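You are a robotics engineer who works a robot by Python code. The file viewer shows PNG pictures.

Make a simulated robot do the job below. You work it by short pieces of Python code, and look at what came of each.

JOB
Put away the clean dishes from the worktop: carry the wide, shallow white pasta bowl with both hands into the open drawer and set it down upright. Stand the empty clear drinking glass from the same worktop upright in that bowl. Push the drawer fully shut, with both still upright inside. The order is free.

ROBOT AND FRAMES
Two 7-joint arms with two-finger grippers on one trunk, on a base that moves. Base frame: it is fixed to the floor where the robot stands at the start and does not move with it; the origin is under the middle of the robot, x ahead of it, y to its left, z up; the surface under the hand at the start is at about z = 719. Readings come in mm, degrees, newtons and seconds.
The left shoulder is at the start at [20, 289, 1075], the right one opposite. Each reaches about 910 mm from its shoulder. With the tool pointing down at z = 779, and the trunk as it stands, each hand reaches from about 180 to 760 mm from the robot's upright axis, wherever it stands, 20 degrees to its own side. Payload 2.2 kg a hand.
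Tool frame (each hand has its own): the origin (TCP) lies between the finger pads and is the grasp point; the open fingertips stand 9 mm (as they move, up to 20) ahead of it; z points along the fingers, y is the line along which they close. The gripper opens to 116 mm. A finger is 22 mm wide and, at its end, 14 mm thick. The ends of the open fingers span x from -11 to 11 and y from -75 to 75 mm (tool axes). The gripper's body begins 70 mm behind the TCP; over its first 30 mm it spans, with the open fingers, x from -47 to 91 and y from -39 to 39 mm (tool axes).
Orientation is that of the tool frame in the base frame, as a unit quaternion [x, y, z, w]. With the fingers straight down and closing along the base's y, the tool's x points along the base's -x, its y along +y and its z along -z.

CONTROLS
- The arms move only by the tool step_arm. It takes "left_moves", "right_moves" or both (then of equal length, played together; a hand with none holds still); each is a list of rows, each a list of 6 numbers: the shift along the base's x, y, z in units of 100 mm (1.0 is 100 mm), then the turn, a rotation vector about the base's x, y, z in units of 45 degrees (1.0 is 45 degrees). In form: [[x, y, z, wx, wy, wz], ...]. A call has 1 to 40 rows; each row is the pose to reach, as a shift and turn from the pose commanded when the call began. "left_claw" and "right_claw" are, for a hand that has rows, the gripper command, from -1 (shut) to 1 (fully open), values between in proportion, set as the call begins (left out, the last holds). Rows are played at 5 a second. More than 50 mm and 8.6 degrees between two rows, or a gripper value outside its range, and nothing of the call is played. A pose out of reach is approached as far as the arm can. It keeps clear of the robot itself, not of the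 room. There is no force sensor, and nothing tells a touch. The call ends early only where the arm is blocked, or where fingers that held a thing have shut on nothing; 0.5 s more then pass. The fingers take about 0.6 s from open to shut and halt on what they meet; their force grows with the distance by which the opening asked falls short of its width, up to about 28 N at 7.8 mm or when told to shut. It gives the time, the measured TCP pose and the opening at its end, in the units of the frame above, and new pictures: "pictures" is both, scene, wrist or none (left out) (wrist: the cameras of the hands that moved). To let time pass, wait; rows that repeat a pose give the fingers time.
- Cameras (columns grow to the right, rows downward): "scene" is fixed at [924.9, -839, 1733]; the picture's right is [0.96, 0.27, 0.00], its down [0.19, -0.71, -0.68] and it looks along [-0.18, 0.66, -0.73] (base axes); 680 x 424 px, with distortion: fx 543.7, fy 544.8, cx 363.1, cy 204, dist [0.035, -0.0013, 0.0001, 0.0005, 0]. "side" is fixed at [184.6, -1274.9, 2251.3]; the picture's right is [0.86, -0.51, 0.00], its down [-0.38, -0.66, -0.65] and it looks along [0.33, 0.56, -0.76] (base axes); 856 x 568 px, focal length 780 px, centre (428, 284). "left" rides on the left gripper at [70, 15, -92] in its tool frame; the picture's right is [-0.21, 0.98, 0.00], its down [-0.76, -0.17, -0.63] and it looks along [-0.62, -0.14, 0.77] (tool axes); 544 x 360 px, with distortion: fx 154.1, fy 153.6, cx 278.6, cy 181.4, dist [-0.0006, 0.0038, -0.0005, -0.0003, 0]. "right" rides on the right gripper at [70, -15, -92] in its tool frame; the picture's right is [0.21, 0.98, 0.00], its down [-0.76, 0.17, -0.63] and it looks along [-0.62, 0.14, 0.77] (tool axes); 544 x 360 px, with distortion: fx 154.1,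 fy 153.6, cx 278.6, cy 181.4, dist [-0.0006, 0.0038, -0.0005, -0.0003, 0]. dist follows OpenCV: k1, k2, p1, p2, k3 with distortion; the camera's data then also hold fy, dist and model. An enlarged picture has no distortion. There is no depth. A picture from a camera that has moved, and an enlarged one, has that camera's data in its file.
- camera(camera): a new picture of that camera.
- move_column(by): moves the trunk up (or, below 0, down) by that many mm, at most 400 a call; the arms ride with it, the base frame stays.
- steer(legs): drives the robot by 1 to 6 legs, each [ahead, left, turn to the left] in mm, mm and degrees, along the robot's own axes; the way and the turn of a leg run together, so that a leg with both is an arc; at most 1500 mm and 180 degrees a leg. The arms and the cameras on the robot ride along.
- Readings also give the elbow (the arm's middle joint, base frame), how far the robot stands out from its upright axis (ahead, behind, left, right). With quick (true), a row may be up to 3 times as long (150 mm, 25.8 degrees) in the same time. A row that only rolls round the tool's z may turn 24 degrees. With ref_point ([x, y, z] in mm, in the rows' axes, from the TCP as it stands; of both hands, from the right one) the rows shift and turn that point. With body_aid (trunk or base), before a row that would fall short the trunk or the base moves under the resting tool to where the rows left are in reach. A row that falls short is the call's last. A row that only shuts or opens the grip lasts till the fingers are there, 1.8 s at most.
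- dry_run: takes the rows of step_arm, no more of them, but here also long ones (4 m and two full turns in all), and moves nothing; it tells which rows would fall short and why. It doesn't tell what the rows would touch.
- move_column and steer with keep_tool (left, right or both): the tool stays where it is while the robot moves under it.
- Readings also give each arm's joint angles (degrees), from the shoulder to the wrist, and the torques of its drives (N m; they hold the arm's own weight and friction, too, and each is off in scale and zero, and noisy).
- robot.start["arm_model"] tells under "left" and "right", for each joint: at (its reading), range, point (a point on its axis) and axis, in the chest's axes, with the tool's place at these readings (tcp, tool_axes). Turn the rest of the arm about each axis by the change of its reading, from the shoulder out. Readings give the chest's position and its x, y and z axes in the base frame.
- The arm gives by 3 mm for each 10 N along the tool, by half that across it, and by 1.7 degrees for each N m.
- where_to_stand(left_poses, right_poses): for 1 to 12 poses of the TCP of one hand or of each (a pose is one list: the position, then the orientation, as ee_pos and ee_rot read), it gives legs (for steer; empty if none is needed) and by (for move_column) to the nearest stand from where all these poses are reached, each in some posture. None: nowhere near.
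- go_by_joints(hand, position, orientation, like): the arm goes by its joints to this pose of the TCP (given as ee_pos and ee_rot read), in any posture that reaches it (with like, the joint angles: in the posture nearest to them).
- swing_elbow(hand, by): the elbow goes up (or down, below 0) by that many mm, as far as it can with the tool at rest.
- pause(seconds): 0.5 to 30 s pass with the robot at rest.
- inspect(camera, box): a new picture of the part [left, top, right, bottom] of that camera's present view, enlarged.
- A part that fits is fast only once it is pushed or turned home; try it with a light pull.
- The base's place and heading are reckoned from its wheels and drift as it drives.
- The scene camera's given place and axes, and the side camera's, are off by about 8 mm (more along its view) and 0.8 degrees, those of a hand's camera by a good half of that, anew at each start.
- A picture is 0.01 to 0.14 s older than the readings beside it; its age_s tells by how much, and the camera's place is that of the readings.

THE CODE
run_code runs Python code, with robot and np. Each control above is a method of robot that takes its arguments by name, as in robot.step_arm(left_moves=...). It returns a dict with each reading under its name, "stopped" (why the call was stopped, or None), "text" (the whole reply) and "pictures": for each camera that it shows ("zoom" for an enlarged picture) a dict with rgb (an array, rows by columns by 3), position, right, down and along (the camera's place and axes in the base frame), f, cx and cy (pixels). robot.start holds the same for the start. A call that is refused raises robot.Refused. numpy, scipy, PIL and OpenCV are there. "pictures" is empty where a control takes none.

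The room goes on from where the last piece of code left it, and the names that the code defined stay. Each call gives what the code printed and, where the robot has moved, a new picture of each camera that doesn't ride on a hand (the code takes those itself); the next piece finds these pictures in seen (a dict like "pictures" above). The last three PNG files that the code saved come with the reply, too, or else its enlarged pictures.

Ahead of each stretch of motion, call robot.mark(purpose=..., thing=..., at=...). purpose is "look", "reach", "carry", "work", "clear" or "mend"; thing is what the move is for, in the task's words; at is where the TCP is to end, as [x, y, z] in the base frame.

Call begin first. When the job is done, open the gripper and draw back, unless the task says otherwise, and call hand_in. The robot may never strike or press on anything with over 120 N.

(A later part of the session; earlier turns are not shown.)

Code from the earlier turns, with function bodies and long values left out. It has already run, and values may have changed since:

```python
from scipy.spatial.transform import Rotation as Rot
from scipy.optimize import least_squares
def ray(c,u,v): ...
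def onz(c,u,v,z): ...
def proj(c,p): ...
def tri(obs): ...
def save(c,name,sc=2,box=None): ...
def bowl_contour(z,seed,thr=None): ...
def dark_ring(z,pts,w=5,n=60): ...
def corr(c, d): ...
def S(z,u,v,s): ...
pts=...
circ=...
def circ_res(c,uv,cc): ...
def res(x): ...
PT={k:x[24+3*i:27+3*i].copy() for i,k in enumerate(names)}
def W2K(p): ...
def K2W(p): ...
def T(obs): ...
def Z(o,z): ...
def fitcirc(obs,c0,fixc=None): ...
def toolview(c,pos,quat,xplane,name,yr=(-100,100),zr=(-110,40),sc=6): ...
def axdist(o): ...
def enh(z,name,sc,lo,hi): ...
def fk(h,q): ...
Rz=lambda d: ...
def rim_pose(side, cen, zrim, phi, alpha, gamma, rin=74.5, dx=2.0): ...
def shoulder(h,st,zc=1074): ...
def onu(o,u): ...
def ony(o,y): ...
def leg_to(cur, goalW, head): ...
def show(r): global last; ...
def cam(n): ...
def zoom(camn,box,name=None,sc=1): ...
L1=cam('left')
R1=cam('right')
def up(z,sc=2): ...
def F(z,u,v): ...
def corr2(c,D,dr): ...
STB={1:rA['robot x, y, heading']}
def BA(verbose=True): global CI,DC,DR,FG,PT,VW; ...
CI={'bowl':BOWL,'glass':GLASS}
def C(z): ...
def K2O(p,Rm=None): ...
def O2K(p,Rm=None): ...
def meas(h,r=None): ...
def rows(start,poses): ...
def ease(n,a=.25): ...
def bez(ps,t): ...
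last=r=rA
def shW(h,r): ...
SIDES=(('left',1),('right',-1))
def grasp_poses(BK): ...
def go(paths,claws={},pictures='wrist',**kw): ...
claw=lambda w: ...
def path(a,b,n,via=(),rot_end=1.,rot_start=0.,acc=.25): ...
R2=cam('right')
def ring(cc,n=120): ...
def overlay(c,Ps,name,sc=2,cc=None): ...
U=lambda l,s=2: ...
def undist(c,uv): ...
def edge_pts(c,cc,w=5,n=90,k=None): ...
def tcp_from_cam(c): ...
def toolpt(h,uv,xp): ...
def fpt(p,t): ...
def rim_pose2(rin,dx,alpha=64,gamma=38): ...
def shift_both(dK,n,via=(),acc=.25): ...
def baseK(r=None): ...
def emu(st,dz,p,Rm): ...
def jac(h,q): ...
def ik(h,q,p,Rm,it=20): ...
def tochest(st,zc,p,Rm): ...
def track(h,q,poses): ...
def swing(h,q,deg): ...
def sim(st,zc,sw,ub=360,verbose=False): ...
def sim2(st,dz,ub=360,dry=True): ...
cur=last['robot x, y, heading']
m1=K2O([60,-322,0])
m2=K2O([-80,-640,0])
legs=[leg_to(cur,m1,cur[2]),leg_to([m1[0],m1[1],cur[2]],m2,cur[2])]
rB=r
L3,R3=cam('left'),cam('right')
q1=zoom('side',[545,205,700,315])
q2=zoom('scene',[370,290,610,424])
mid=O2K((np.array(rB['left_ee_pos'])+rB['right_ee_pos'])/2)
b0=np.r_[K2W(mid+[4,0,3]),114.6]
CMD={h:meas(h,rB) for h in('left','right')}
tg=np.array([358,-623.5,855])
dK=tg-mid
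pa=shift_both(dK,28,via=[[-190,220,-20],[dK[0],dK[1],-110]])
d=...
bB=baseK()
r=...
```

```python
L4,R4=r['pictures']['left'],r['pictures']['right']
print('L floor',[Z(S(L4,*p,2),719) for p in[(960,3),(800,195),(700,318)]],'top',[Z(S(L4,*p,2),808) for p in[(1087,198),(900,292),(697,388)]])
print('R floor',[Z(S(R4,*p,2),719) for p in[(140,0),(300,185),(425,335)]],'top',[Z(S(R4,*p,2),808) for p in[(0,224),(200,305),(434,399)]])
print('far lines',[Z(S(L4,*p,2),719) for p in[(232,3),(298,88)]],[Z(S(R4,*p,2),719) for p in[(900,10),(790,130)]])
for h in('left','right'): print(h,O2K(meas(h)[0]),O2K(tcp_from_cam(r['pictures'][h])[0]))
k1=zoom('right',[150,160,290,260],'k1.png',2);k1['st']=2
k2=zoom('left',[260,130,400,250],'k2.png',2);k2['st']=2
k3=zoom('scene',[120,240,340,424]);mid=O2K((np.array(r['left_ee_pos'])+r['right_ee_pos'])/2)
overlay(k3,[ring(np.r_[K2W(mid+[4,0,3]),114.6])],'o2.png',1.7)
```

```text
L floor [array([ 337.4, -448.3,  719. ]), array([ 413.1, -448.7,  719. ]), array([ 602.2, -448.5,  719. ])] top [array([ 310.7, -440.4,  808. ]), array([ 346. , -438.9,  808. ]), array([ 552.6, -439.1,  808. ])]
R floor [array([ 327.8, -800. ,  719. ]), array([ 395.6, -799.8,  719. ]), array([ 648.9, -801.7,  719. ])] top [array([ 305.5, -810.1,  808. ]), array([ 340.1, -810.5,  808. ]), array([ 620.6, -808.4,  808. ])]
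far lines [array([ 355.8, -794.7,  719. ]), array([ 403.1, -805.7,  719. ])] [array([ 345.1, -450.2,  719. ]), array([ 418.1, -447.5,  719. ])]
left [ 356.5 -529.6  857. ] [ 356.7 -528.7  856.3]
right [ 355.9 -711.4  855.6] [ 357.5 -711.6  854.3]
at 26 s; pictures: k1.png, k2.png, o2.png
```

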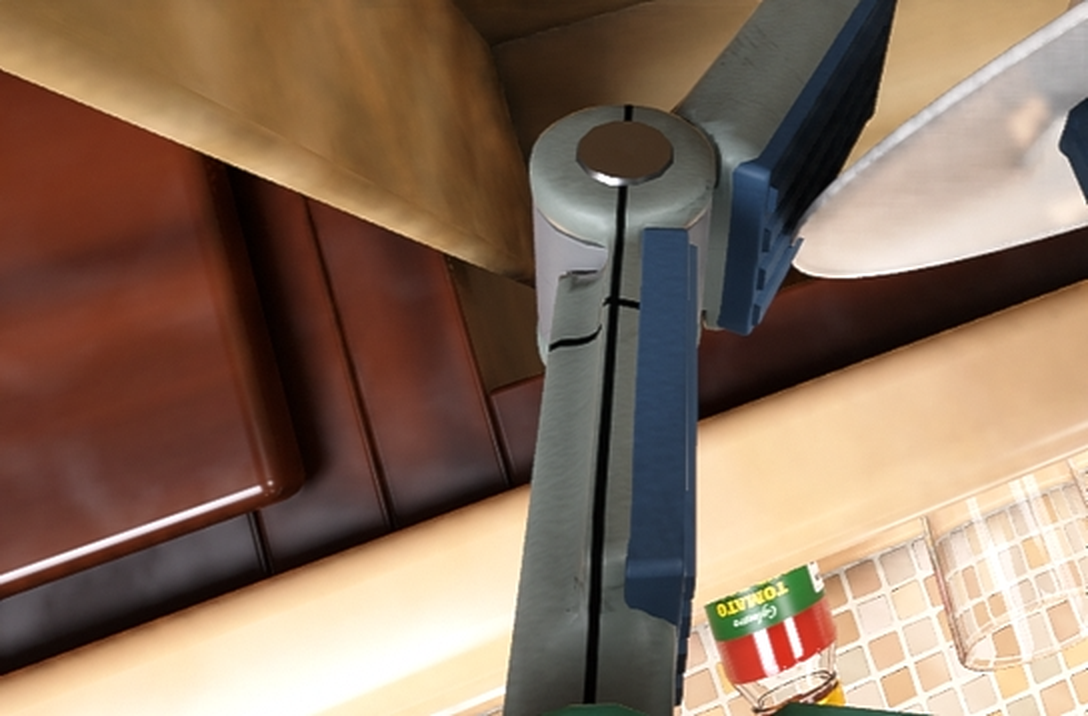

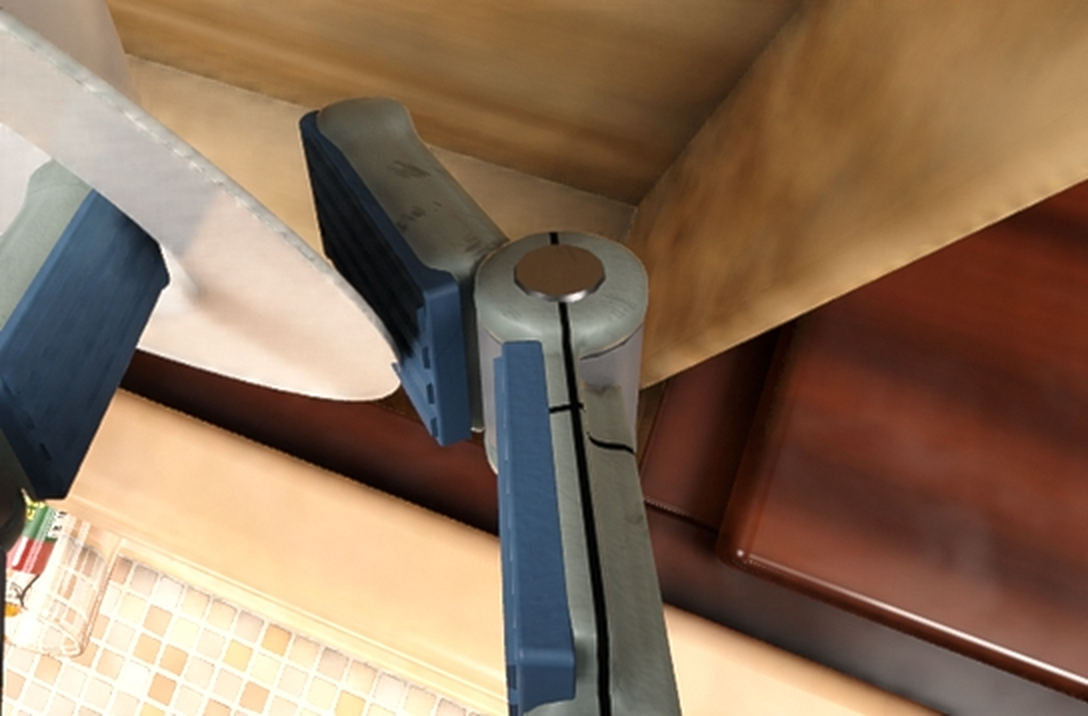

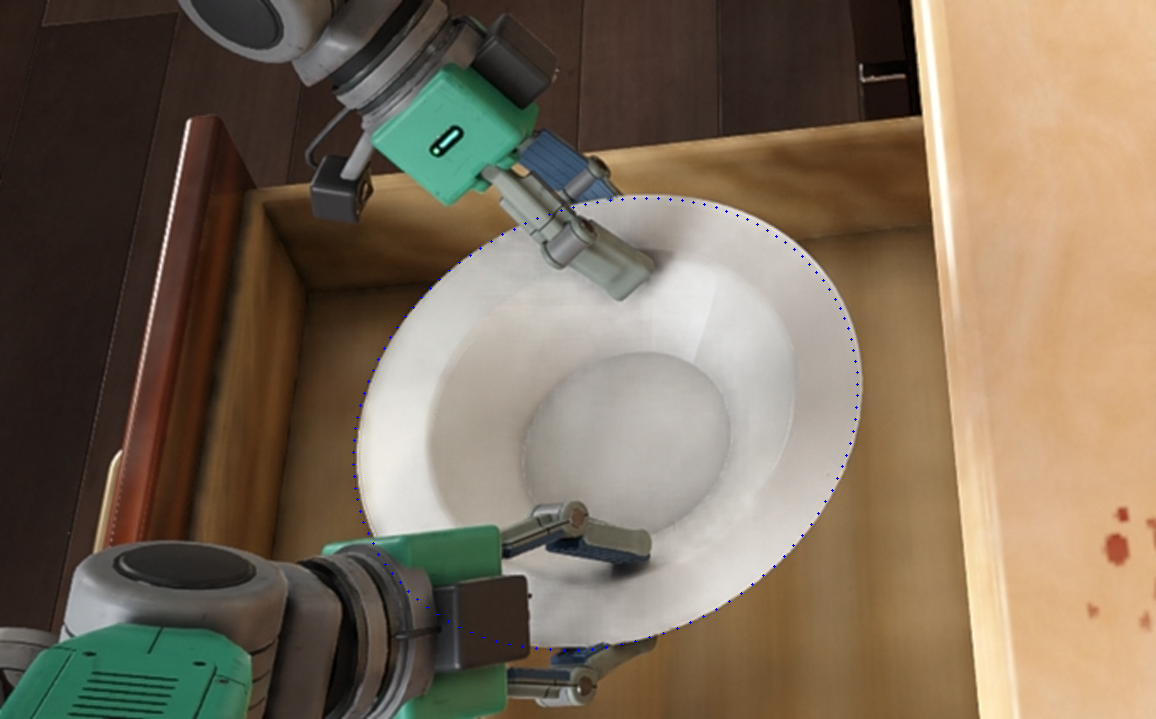

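```python
print('rail',onu(S(k1,491,392,2),557),'neighbour fronts top',onu(S(k1,270,487,2),540),onu(S(k2,740,553,2),540))
CMD={h:meas(h) for h in('left','right')}
pa=shift_both([7,-4,-97],8,via=[[7,-4,-35]],acc=.4)
r=go(pa);rE=r
save(r['pictures']['left'],'l2.png');save(r['pictures']['right'],'r2.png')
for h in('left','right'): print(h,O2K(meas(h)[0]),O2K(tcp_from_cam(r['pictures'][h])[0]))
```

```text
rail [ 557.  -811.7  844.4] neighbour fronts top [ 540.  -861.   850.2] [ 540.  -405.9  850.1]
stopped None t 28.4
left K [ 363.7 -536.7  761.2] w 22.4 q [91.4, -6.8, 3.2, 116.3, -9.0, 70.8, 33.1] tq [13.6, -1.4, -0.14, 2.89, 0.52, -0.58, -0.96] elbowK [ 347.5 -473.  1223.5]
right K [ 365.1 -719.2  760.7] w 24.0 q [81.8, 5.2, 38.4, 100.1, -2.4, 45.9, -19.0] tq [18.75, -1.6, 7.69, 0.95, -0.36, 1.75, -0.5] elbowK [  239.7 -1008.6  1169.9]
base [182.6, -623.6, 12.1] K [ -73.3 -645.6  -10.7] chest [186.3, -620.4, 1243.7] [-388.0, 102.0]
left err [-2.4  0.5  1.2] [-0.3 -0.2  0.2]
right err [1.6 1.4 2.1] [-0.3  0.   0.6]
left [ 361.4 -532.3  761.2] [ 362.8 -532.2  759.9]
right [ 364.9 -714.7  760.7] [ 363.6 -715.3  760.1]
at 28 s; pictures: scene, side, l2.png, r2.png
```

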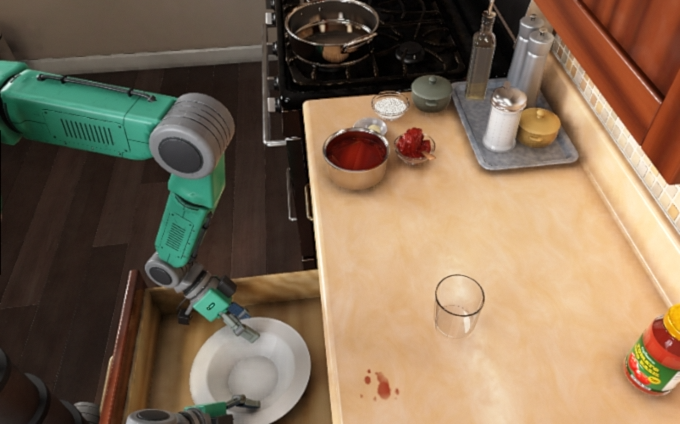

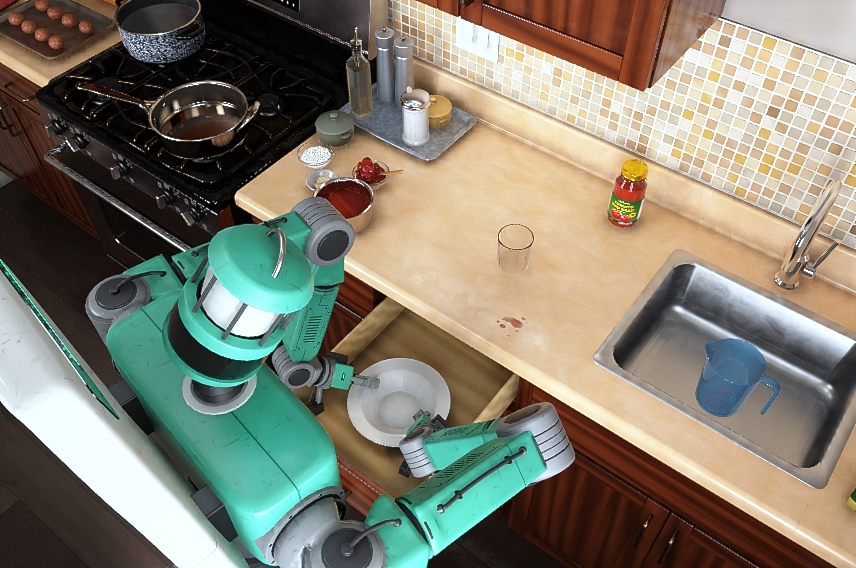

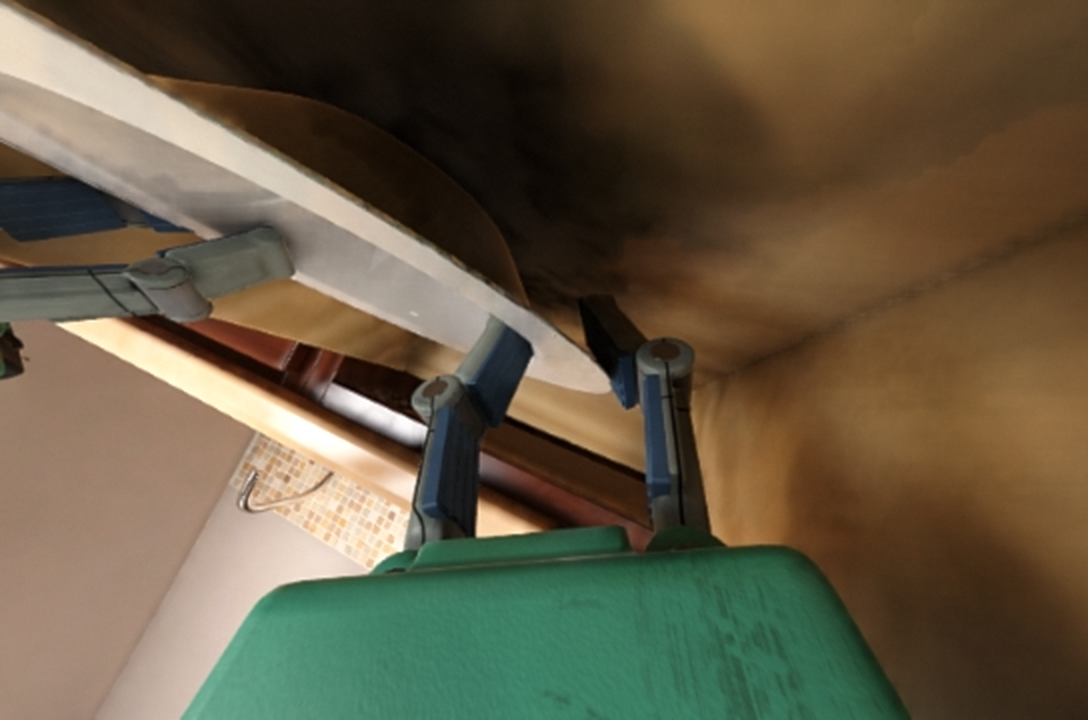

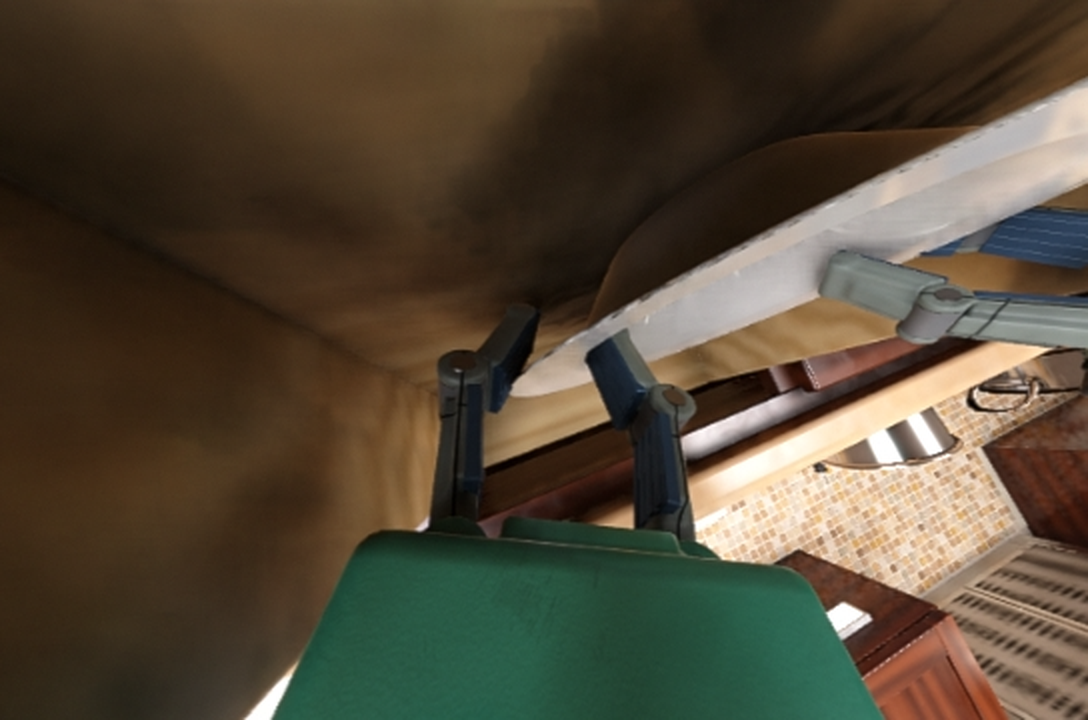

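```python
robot.mark(purpose='clear',thing='white pasta bowl',at=K2W([345,-730,880]).round().tolist())
r=go({h:[CMD[h]] for h in CMD},{h:claw(52) for h in CMD});rO=r
save(r['pictures']['left'],'l2.png');save(r['pictures']['right'],'r2.png')
for h in('left','right'): print(h,O2K(meas(h)[0]),O2K(tcp_from_cam(r['pictures'][h])[0]))
```

```text
stopped None t 29.9
left K [ 365.4 -540.1  759.4] w 50.7 q [91.7, -8.5, 2.9, 115.8, -7.1, 69.3, 33.1] tq [16.76, -0.32, 0.01, 2.72, -0.03, 1.02, -0.06] elbowK [ 345.9 -483.  1224.2]
right K [ 364.5 -720.2  758.6] w 50.6 q [82.4, 3.8, 36.8, 99.9, -2.3, 46.9, -17.1] tq [18.19, 0.06, 7.96, 1.67, -0.61, 0.8, 0.05] elbowK [  241.8 -1005.7  1170.6]
base [182.6, -623.7, 12.1] K [ -73.4 -645.7  -10.7] chest [185.1, -620.5, 1244.0] [-388.0, 102.0]
left err [ 0.5 -2.  -0.6] [ 1.1  0.6 -0.1]
right err [1.4 0.2 0. ] [-0.7 -0.5  0.1]
left [ 363.2 -535.7  759.4] [ 365.6 -534.2  758.9]
right [ 364.2 -715.8  758.6] [ 364.3 -716.9  757.9]
at 30 s; pictures: scene, side, l2.png, r2.png
```

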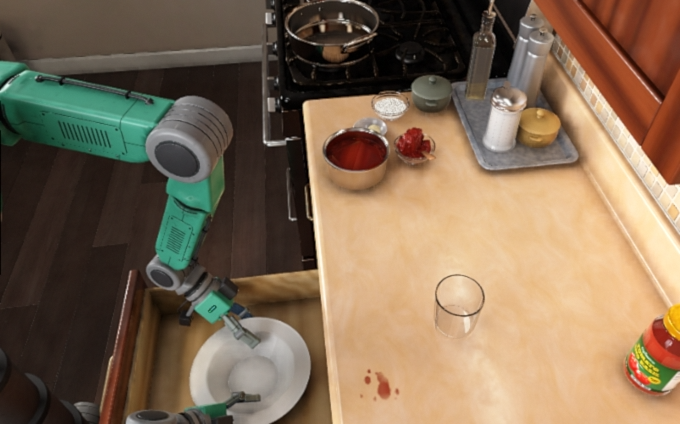

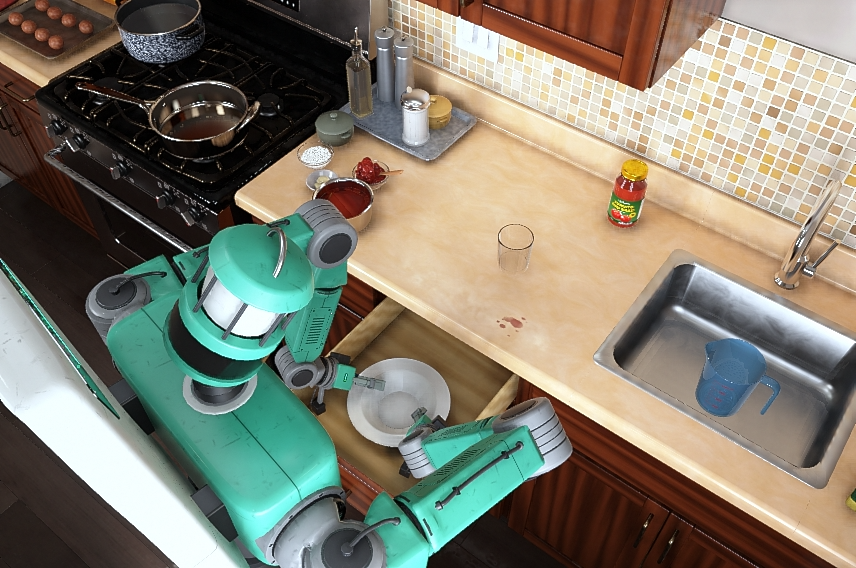

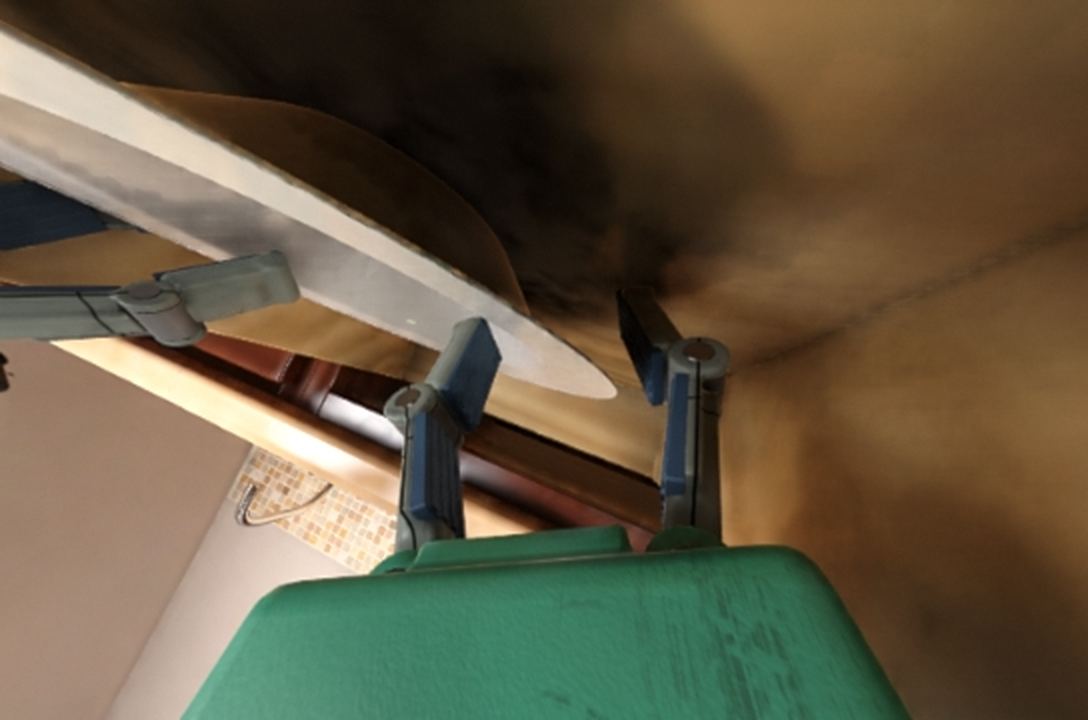

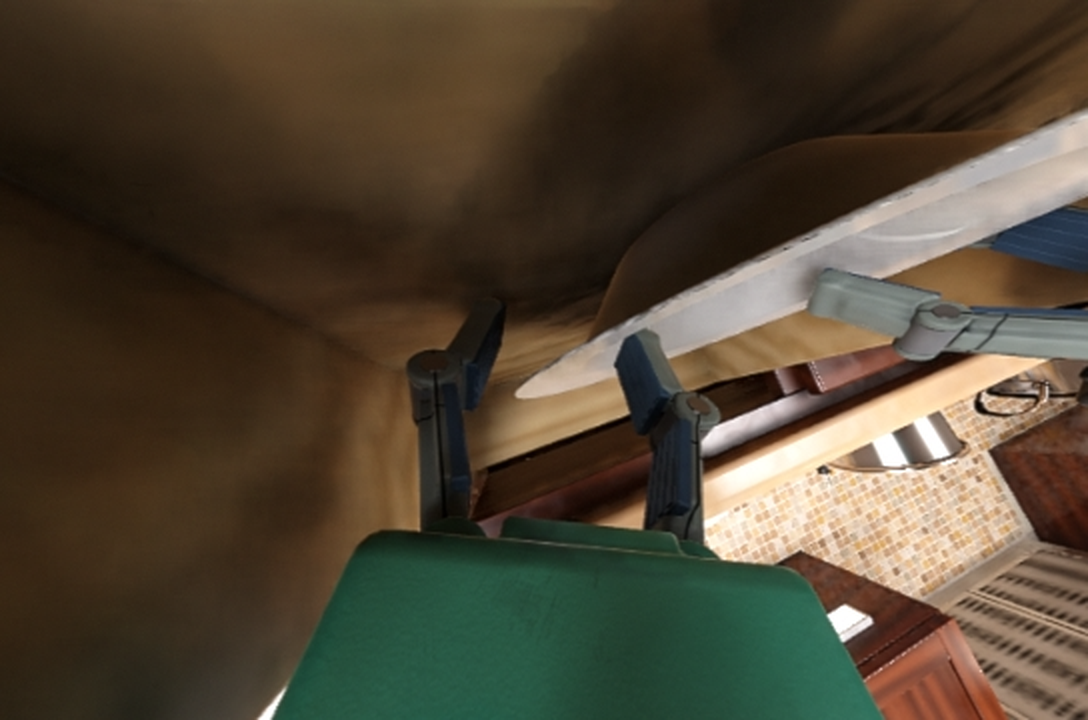

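```python
bB=baseK();print(bB);GK=W2K(CI['glass'][:3])
RD=np.diag([-1.,1,-1])
def ori(yaw,lean): return Rz(yaw)@Rot.from_euler('y',-lean,degrees=True).as_matrix()@RD
def Kp(h): return O2K(*CMD[h])
def toO(ps): return [K2O(*p) for p in ps]
def report(h,q,psK,tag,zc=1244,st=None):
    Q=track(h,q,[tochest(bB if st is None else st,zc,*pp) for pp in psK]);print(tag,'end',Q[-1].round(),'min',Q.min(0).round(),'max',Q.max(0).round(),'step',np.abs(np.diff(Q,axis=0)).max().round());return Q[-1]
CMD={h:((meas(h)[0]+tcp_from_cam(rO['pictures'][h])[0])/2,meas(h)[1]) for h in('left','right')}
RET={}
for h,sg in SIDES:
    a=Kp(h);RET[h]=path(a,(a[0]+[-15,sg*19,110],a[1]),6,via=[a[0]+[-22,sg*24,30],a[0]+[-20,sg*20,45]])
    print([ (p-a[0]).round().tolist() for p,_ in RET[h]])
for yg in(-22,-30):
  Rg=ori(yg,43);gp=np.array([GK[0],GK[1],978.]);pre=(gp-75*Rg[:,2],Rg)
  p1=path(RET['left'][-1],pre,14,via=[[360,-530,1040],pre[0]-90*Rg[:,2]*[1,1,.3]]);p2=path(pre,(gp,Rg),4)
  q=report('left',last['left_joint angles'],RET['left']+p1+p2,'glass %d'%yg)
  for yp in(-30,-42,-55):
    Rp=ori(yp,43);ab=(np.array([368,-625,850.]),Rp)
    p3=path((gp,Rg),ab,20,via=[gp+[0,0,90],[368,-625,1120],[368,-625,980]])+path(ab,(ab[0]-[0,0,62],Rp),4)
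    report('left',q,p3,'  place %d'%yp)
    allp=RET['left'][1::2]+p1[1::2]+p2[1::2]+p3
    print('    ',robot.dry_run(left_moves=rows(CMD['left'],toO(allp)))['text'][:200])
def pushpose(u,v,z,lean,yaw=0):
    Rm=ori(yaw,lean);return np.array([u,v,z])-Rm@[-10.5,0,15.5],Rm
for vp in(-625,-680,-720):
    s0=pushpose(122,vp,820,10)
    p1=path(RET['right'][-1],s0,14,via=[[250,vp,930],[100,vp,960],[105,vp,900]],rot_end=.6)
    p2=[pushpose(122+420*t,vp,820,10+45*t) for t in ease(18)]
    q=report('right',last['right_joint angles'],RET['right']+p1,'to push %d'%vp);report('right',q,p2,'  push')
    print('    ',robot.dry_run(right_moves=rows(CMD['right'],toO(RET['right']+p1+p2)))['text'][:250])
```

```text
[ -74.4 -646.2  -10.1]
[[-4.0, 5.0, 6.0], [-14.0, 15.0, 25.0], [-18.0, 20.0, 51.0], [-17.0, 20.0, 77.0], [-16.0, 19.0, 101.0], [-15.0, 19.0, 110.0]]
[[-4.0, -5.0, 6.0], [-14.0, -15.0, 25.0], [-18.0, -20.0, 51.0], [-17.0, -20.0, 77.0], [-16.0, -19.0, 101.0], [-15.0, -19.0, 110.0]]
glass -22 end [103.  -7.  13.  47. -28. -14.  18.] min [ 93. -12.   2.  47. -28. -14.  18.] max [138.  -7.  13. 139.  -8.  74.  34.] step 10.0
  place -30 end [101. -44.  -7. 115.   4.  56.  24.] min [101. -45.  -7.  47. -28. -15.  18.] max [146.  -7.  13. 131.   4.  56.  30.] step 10.0
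     every row is in reach
  place -42 end [101. -34.  -5. 115.  -9.  59.  12.] min [101. -34.  -5.  47. -28. -15.  12.] max [144.  -7.  13. 131.  -9.  59.  24.] step 10.0
     every row is in reach
  place -55 end [101. -23.  -2. 113. -24.  57.   0.] min [101. -23.  -2.  47. -29. -15.   0.] max [141.  -6.  14. 131. -23.  57.  19.] step 10.0
     every row is in reach
glass -30 end [ 99.   1.  31.  46. -45. -18.  11.] min [ 93. -10.   2.  46. -45. -18.  11.] max [137.   2.  31. 139.  -8.  74.  34.] step 10.0
  place -30 end [100. -47. -10. 115.   4.  55.  28.] min [100. -48. -10.  46. -45. -18.  12.] max [146.   1.  31. 131.   4.  55.  37.] step 10.0
     every row is in reach
  place -42 end [100. -37.  -7. 115.  -9.  60.  16.] min [100. -37.  -7.  46. -45. -18.  11.] max [144.   2.  31. 131.  -9.  60.  31.] step 10.0
     every row is in reach
  place -55 end [101. -26.  -4. 113. -24.  58.   4.] min [100. -26.  -4.  46. -46. -18.   4.] max [141.   3.  31. 130. -24.  58.  25.] step 10.0
     every row is in reach
to push -625 end [118. -41.  47. 119.  68.  35. -23.] min [ 83. -41.  37. 102.  -2.  34. -50.] max [129.   8.  56. 125.  88.  50. -17.] step 15.0
  push end [ 93. -41.   7.  64.  52.  37. -31.] min [ 93. -43.   7.  64.  52.  35. -31.] max [119. -41.  47. 119.  68.  37. -23.] step 6.0
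     right hand would fall short: row 17, 18, 19, 20, 21, 22 (row 17: the arm would meet the robot's body; short by 25.0 mm and 0.0 degrees; another posture of the arm reaches the last pose; with body_aid the robot looks for a place from which the rows ar
to push -680 end [112. -33.  42. 127.  57.  41. -18.] min [ 83. -33.  37. 102.  -2.  32. -42.] max [129.   8.  52. 133.  77.  50. -17.] step 13.0
  push end [ 95. -32.  13.  73.  39.  42. -27.] min [ 95. -33.  13.  73.  39.  41. -27.] max [114. -32.  42. 127.  57.  43. -19.] step 6.0
     every row is in reach
to push -720 end [109. -27.  39. 132.  49.  45. -17.] min [ 83. -27.  37. 102.  -2.  32. -38.] max [129.   8.  48. 138.  69.  50. -17.] step 11.0
  push end [ 95. -26.  16.  78.  32.  44. -26.] min [ 95. -27.  16.  78.  32.  44. -26.] max [111. -25.  39. 132.  49.  46. -17.] step 5.0
     every row is in reach
at 30 s; pictures: scene, side
```

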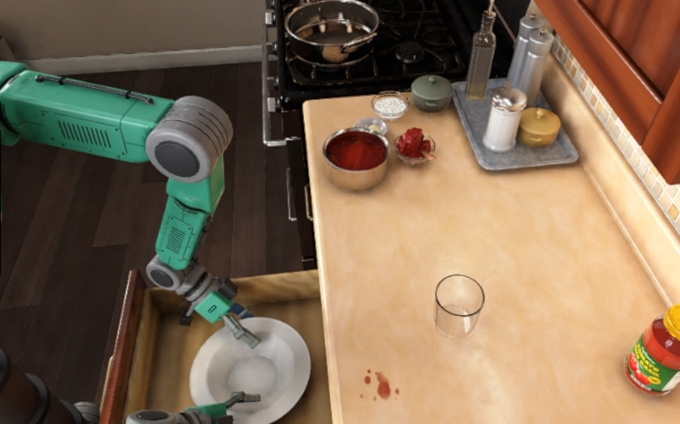

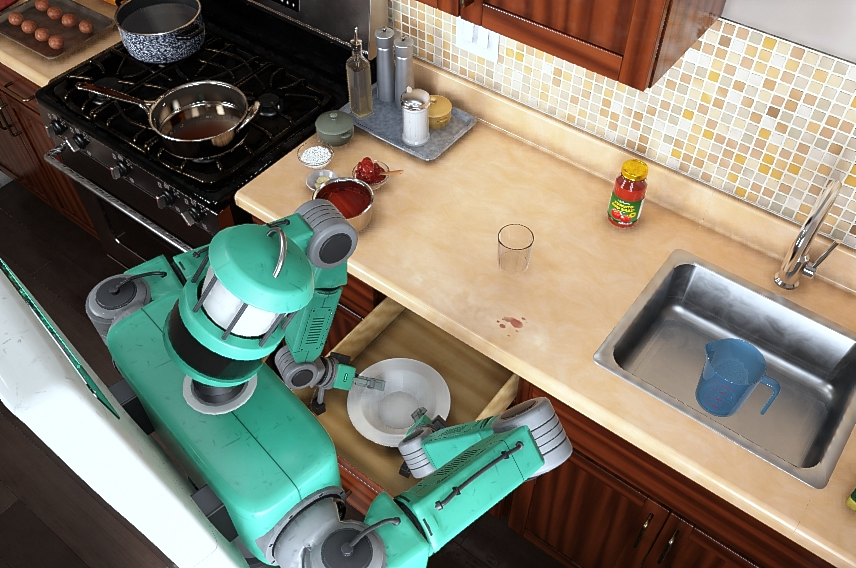

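```python
r=go({h:toO(RET[h]) for h in RET});rR=r
save(r['pictures']['left'],'l2.png');save(r['pictures']['right'],'r2.png')
k4=zoom('scene',[170,295,340,424],'k4.png',1.5)
```

```text
stopped None t 31.5
left K [ 352.4 -520.1  868.7] w 50.7 q [108.8, -7.1, 3.7, 134.7, -8.6, 71.3, 33.9] tq [15.88, 1.74, -0.37, 2.5, -0.12, 1.06, -0.04] elbowK [ 337.3 -475.1 1333. ]
right K [ 349.7 -739.9  868.6] w 50.6 q [98.4, 8.2, 38.1, 118.2, 5.2, 49.9, -18.0] tq [17.93, 1.79, 8.09, 0.74, -0.72, 0.72, 0.08] elbowK [  241.  -1031.   1272.1]
base [182.5, -623.7, 12.1] K [ -73.5 -645.7  -10.7] chest [184.9, -620.6, 1243.7] [-388.0, 102.0]
left err [ 0.4  0.3 -0.4] [-0.2  0.2 -0.1]
right err [ 0.5 -0.1  0.4] [ 0. -0. -0.]
at 31 s; pictures: scene, side, l2.png, r2.png, k4.png
```

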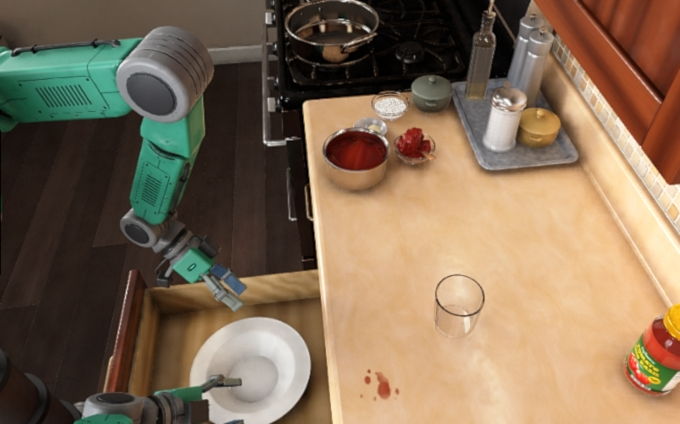

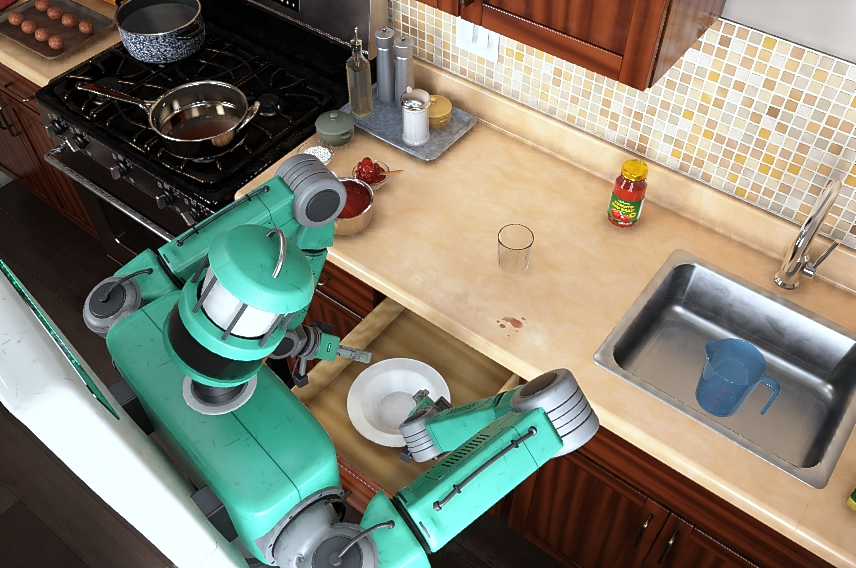

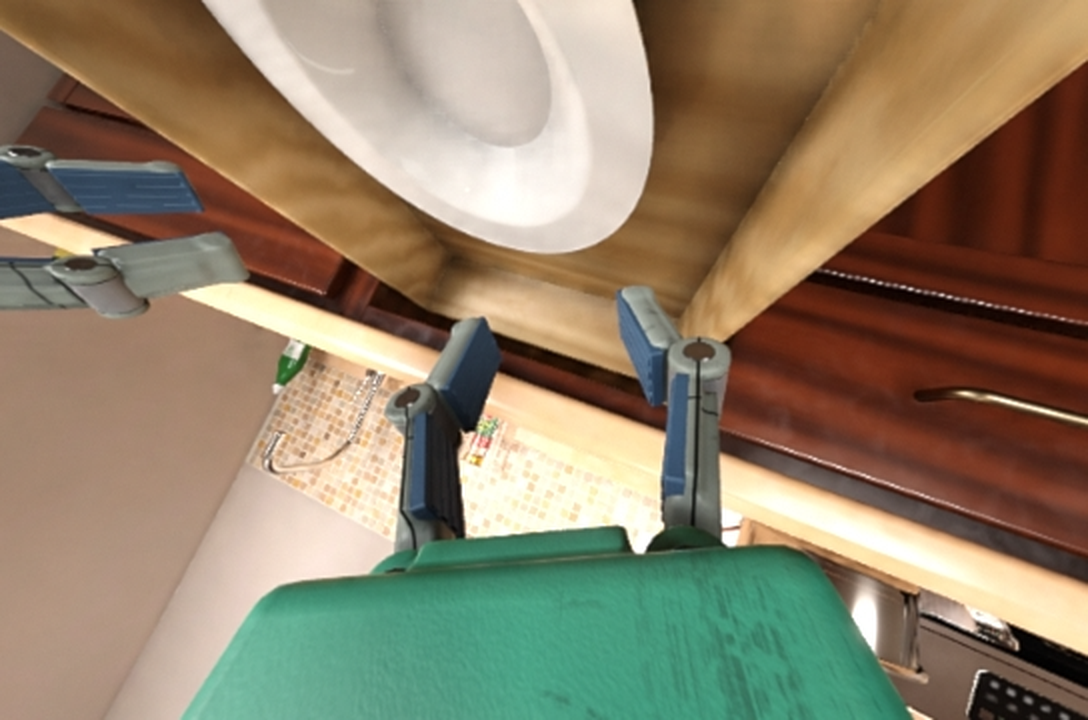

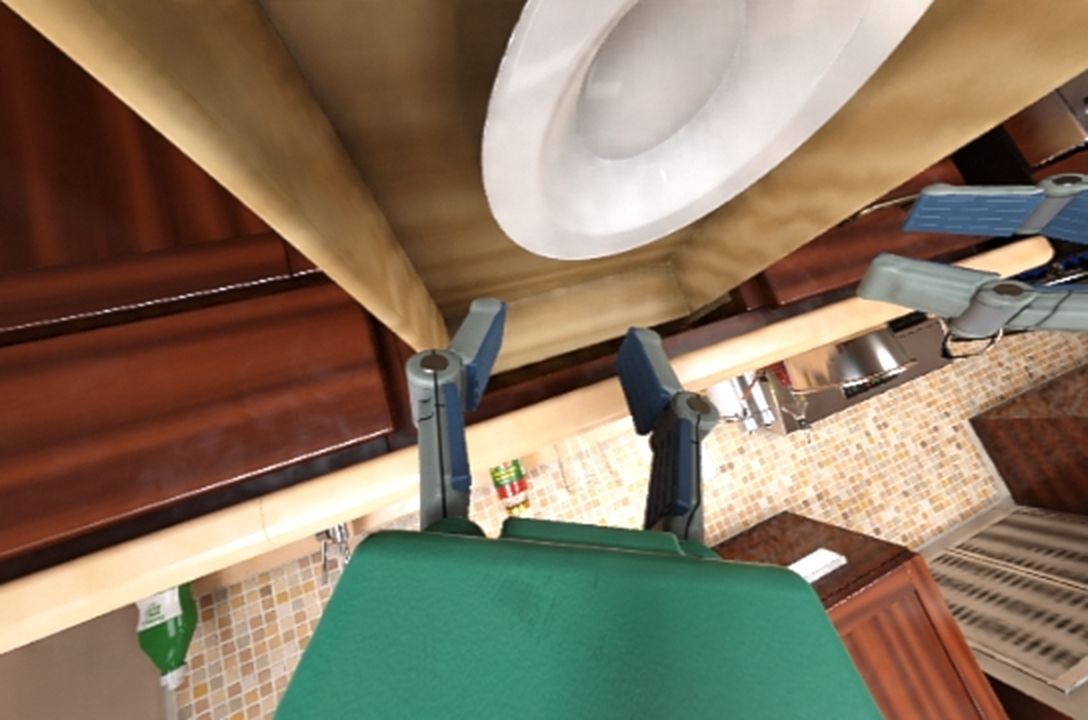

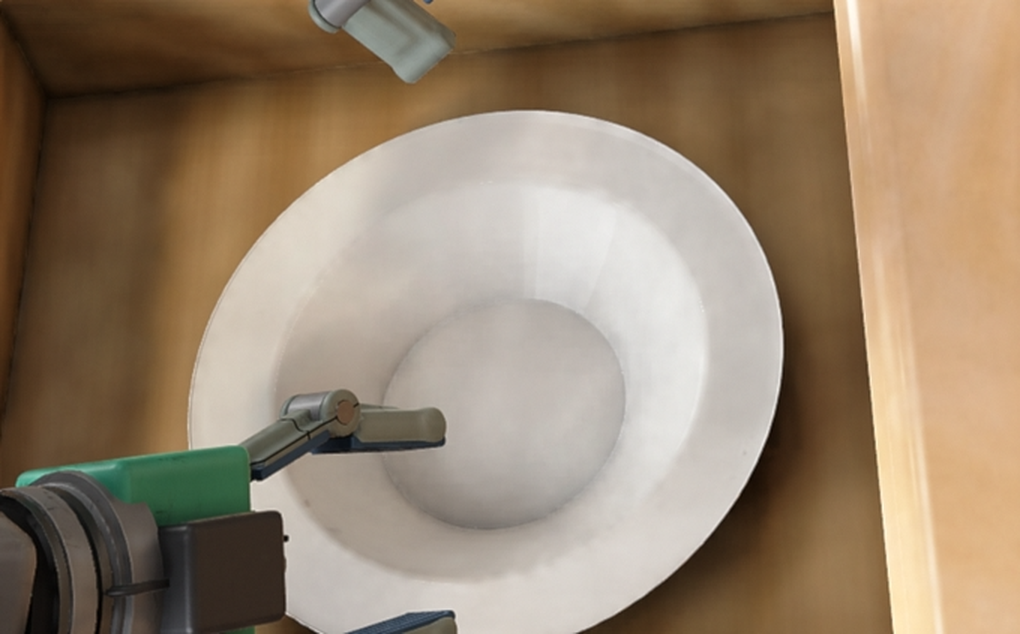

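```python
L5,R5=r['pictures']['left'],r['pictures']['right']
b0=np.r_[K2W([368,-625,762.5]),114.7]
for c in(L5,R5,k4):
    e_=edge_pts(c,b0,w=8);s_=least_squares(lambda p:circ_res(C(c),e_,np.r_[p,114.7]),b0[:3],loss='soft_l1',f_scale=.3);print(c['cam'],len(e_),W2K(s_.x),np.abs(s_.fun).mean())
    if c is L5: B2=s_.x
print('floor',fitcirc([(L5,U([(551,95),(530,25),(510,147),(535,138),(470,137)])),(R5,U([(576,125),(612,159),(600,45),(660,145),(590,153)]))],[725,49],B2[:2]))
def handpts(h,w):
    sg=1 if h=='left' else -1;t=np.interp(w,[0,52.4,114.6],[41.5,24,0]);P=[]
    for s_ in(1,-1):
        for p in[(64,8.7),(74,4),(51,-29),(67,-36),(68,-12)]:
            y,z=fpt(p,t);P+=[(xx,s_*y,z) for xx in(-12,12)]
    P+=[(xx,y,z) for xx in(-25,25) for y in(-39,39) for z in(-70,-95,-120)]
    P+=[(xx,sg*15+y,z) for xx in(60,91) for y in(-16,16) for z in(-78,-115)]
    P+=[(-50,y,z) for y in(-22,22) for z in(-85,-130)]
    P+=[(50*np.cos(a),50*np.sin(a),z) for a in np.arange(8)*np.pi/4 for z in(-150,-208)]
    return np.array(P,float)
BOX={'panel':([140,-826,700],[160,-423,854]),'counter':([514,-2000,876],[1150,15,914]),'wallL':([160,-449,705],[650,-438,808]),'wallR':([160,-811,705],[650,-800,808]),'handle':([101,-686,769],[140,-560,781])}
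def clear(h,w,psK,boxes=None):
    P=np.concatenate([handpts(h,w)@Rm.T+p for p,Rm in psK]);o={}
    for k,(a,b) in (boxes or BOX).items(): o[k]=round(float(np.linalg.norm(np.maximum(0,np.maximum(np.array(a)-P,P-np.array(b))),axis=1).min()),1)
    return o
Rg=ori(-22,42);gp=np.array([GK[0],GK[1],978.]);pre=(gp-75*Rg[:,2],Rg)
s0=pushpose(118,-715,820,10)
def mk(n): return {'left':path(Kp('left'),pre,n,via=[[390,-530,1010],pre[0]-100*Rg[:,2]*[1,1,.3]],rot_end=.8),'right':path(Kp('right'),s0,n,via=[[260,-725,920],[105,-715,960],[100,-715,910]],rot_end=.55)}
pp=mk(80);print(clear('left',114,pp['left']),clear('right',20,pp['right']))
pa={h:toO(v) for h,v in mk(15).items()}
print(robot.dry_run(**{h+'_moves':rows(CMD[h],pa[h]) for h in pa})['text'])
for h in pa:
    ps=[CMD[h]]+pa[h];print(h,max(np.linalg.norm(a[0]-b[0]) for a,b in zip(ps,ps[1:])),max(np.degrees(Rot.from_matrix(a[1]@b[1].T).magnitude()) for a,b in zip(ps,ps[1:])))
```

```text
left 56 [ 367.9 -623.8  763.8] 0.27275745411627766
right 59 [ 368.  -626.4  764.3] 0.1643952980605999
scene 64 [ 368.9 -625.7  767.9] 0.2930428356471222
floor (array([724.1,  49.6]), np.float64(1.2737367277018992))
{'panel': 56.3, 'counter': 61.6, 'wallL': 18.7, 'wallR': 230.6, 'handle': 137.2} {'panel': 19.9, 'counter': 143.7, 'wallL': 236.0, 'wallR': 55.5, 'handle': 32.7}
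every row is in reach
left 38.42667823991834 3.926057177522099
right 28.749641189915454 6.251291225470837
at 31 s; pictures: scene, side
```

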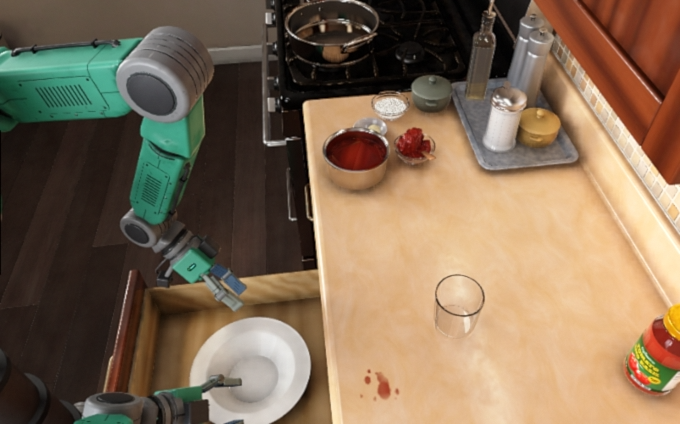

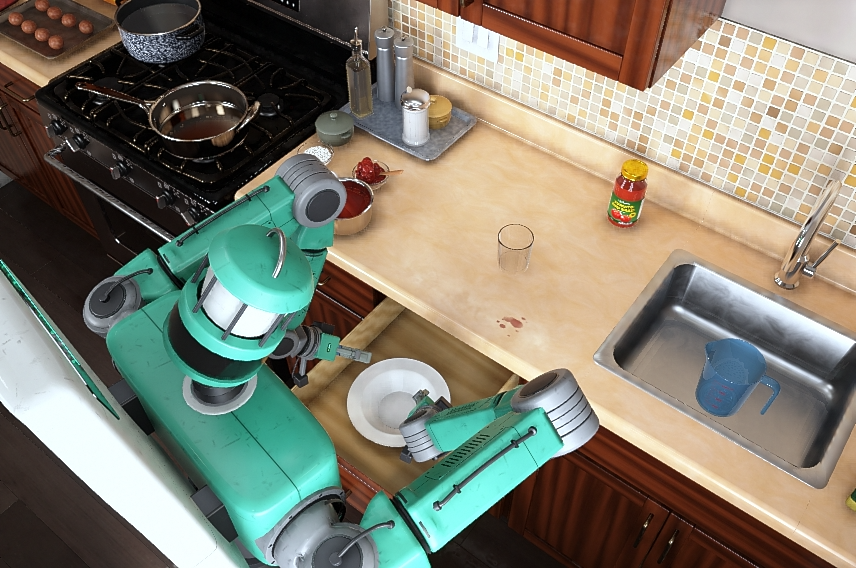

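```python
robot.mark(purpose='reach',thing='clear drinking glass',at=K2O(gp).round().tolist())
r=go(pa,{'left':1,'right':-1});rH=r
L6,R6=r['pictures']['left'],r['pictures']['right']
g=CI['glass'];overlay(L6,[ring(g,60),ring([g[0],g[1],913.5,35.5],40)]+[PT[k] for k in 'ABCD'],'o1.png');save(R6,'r2.png')
```

```text
stopped None t 35.6
left K [ 696.8 -653.3 1033.6] w 114.4 q [117.8, -7.9, 9.9, 68.1, -22.3, -7.9, 18.3] tq [24.9, 2.13, -0.04, -6.44, 0.01, 0.97, -0.05] elbowK [ 318.2 -480.1 1386.6]
right K [ 104.5 -715.1  833.1] w 0.0 q [93.3, -11.6, 45.2, 131.8, 51.5, 63.6, -34.5] tq [13.88, 1.76, 7.36, 3.79, -0.17, 0.28, 0.06] elbowK [ 257.  -904.7 1244.6]
base [182.6, -623.7, 12.1] K [ -73.4 -645.7  -10.7] chest [186.0, -620.3, 1245.5] [-388.0, 102.0]
left err [ 0.3 -0.  -0.1] [-0.3  0.2 -0.3]
right err [-1.3  1.1 -0.3] [-0.2  0.1  0. ]
at 36 s; pictures: scene, side, o1.png, r2.png
```

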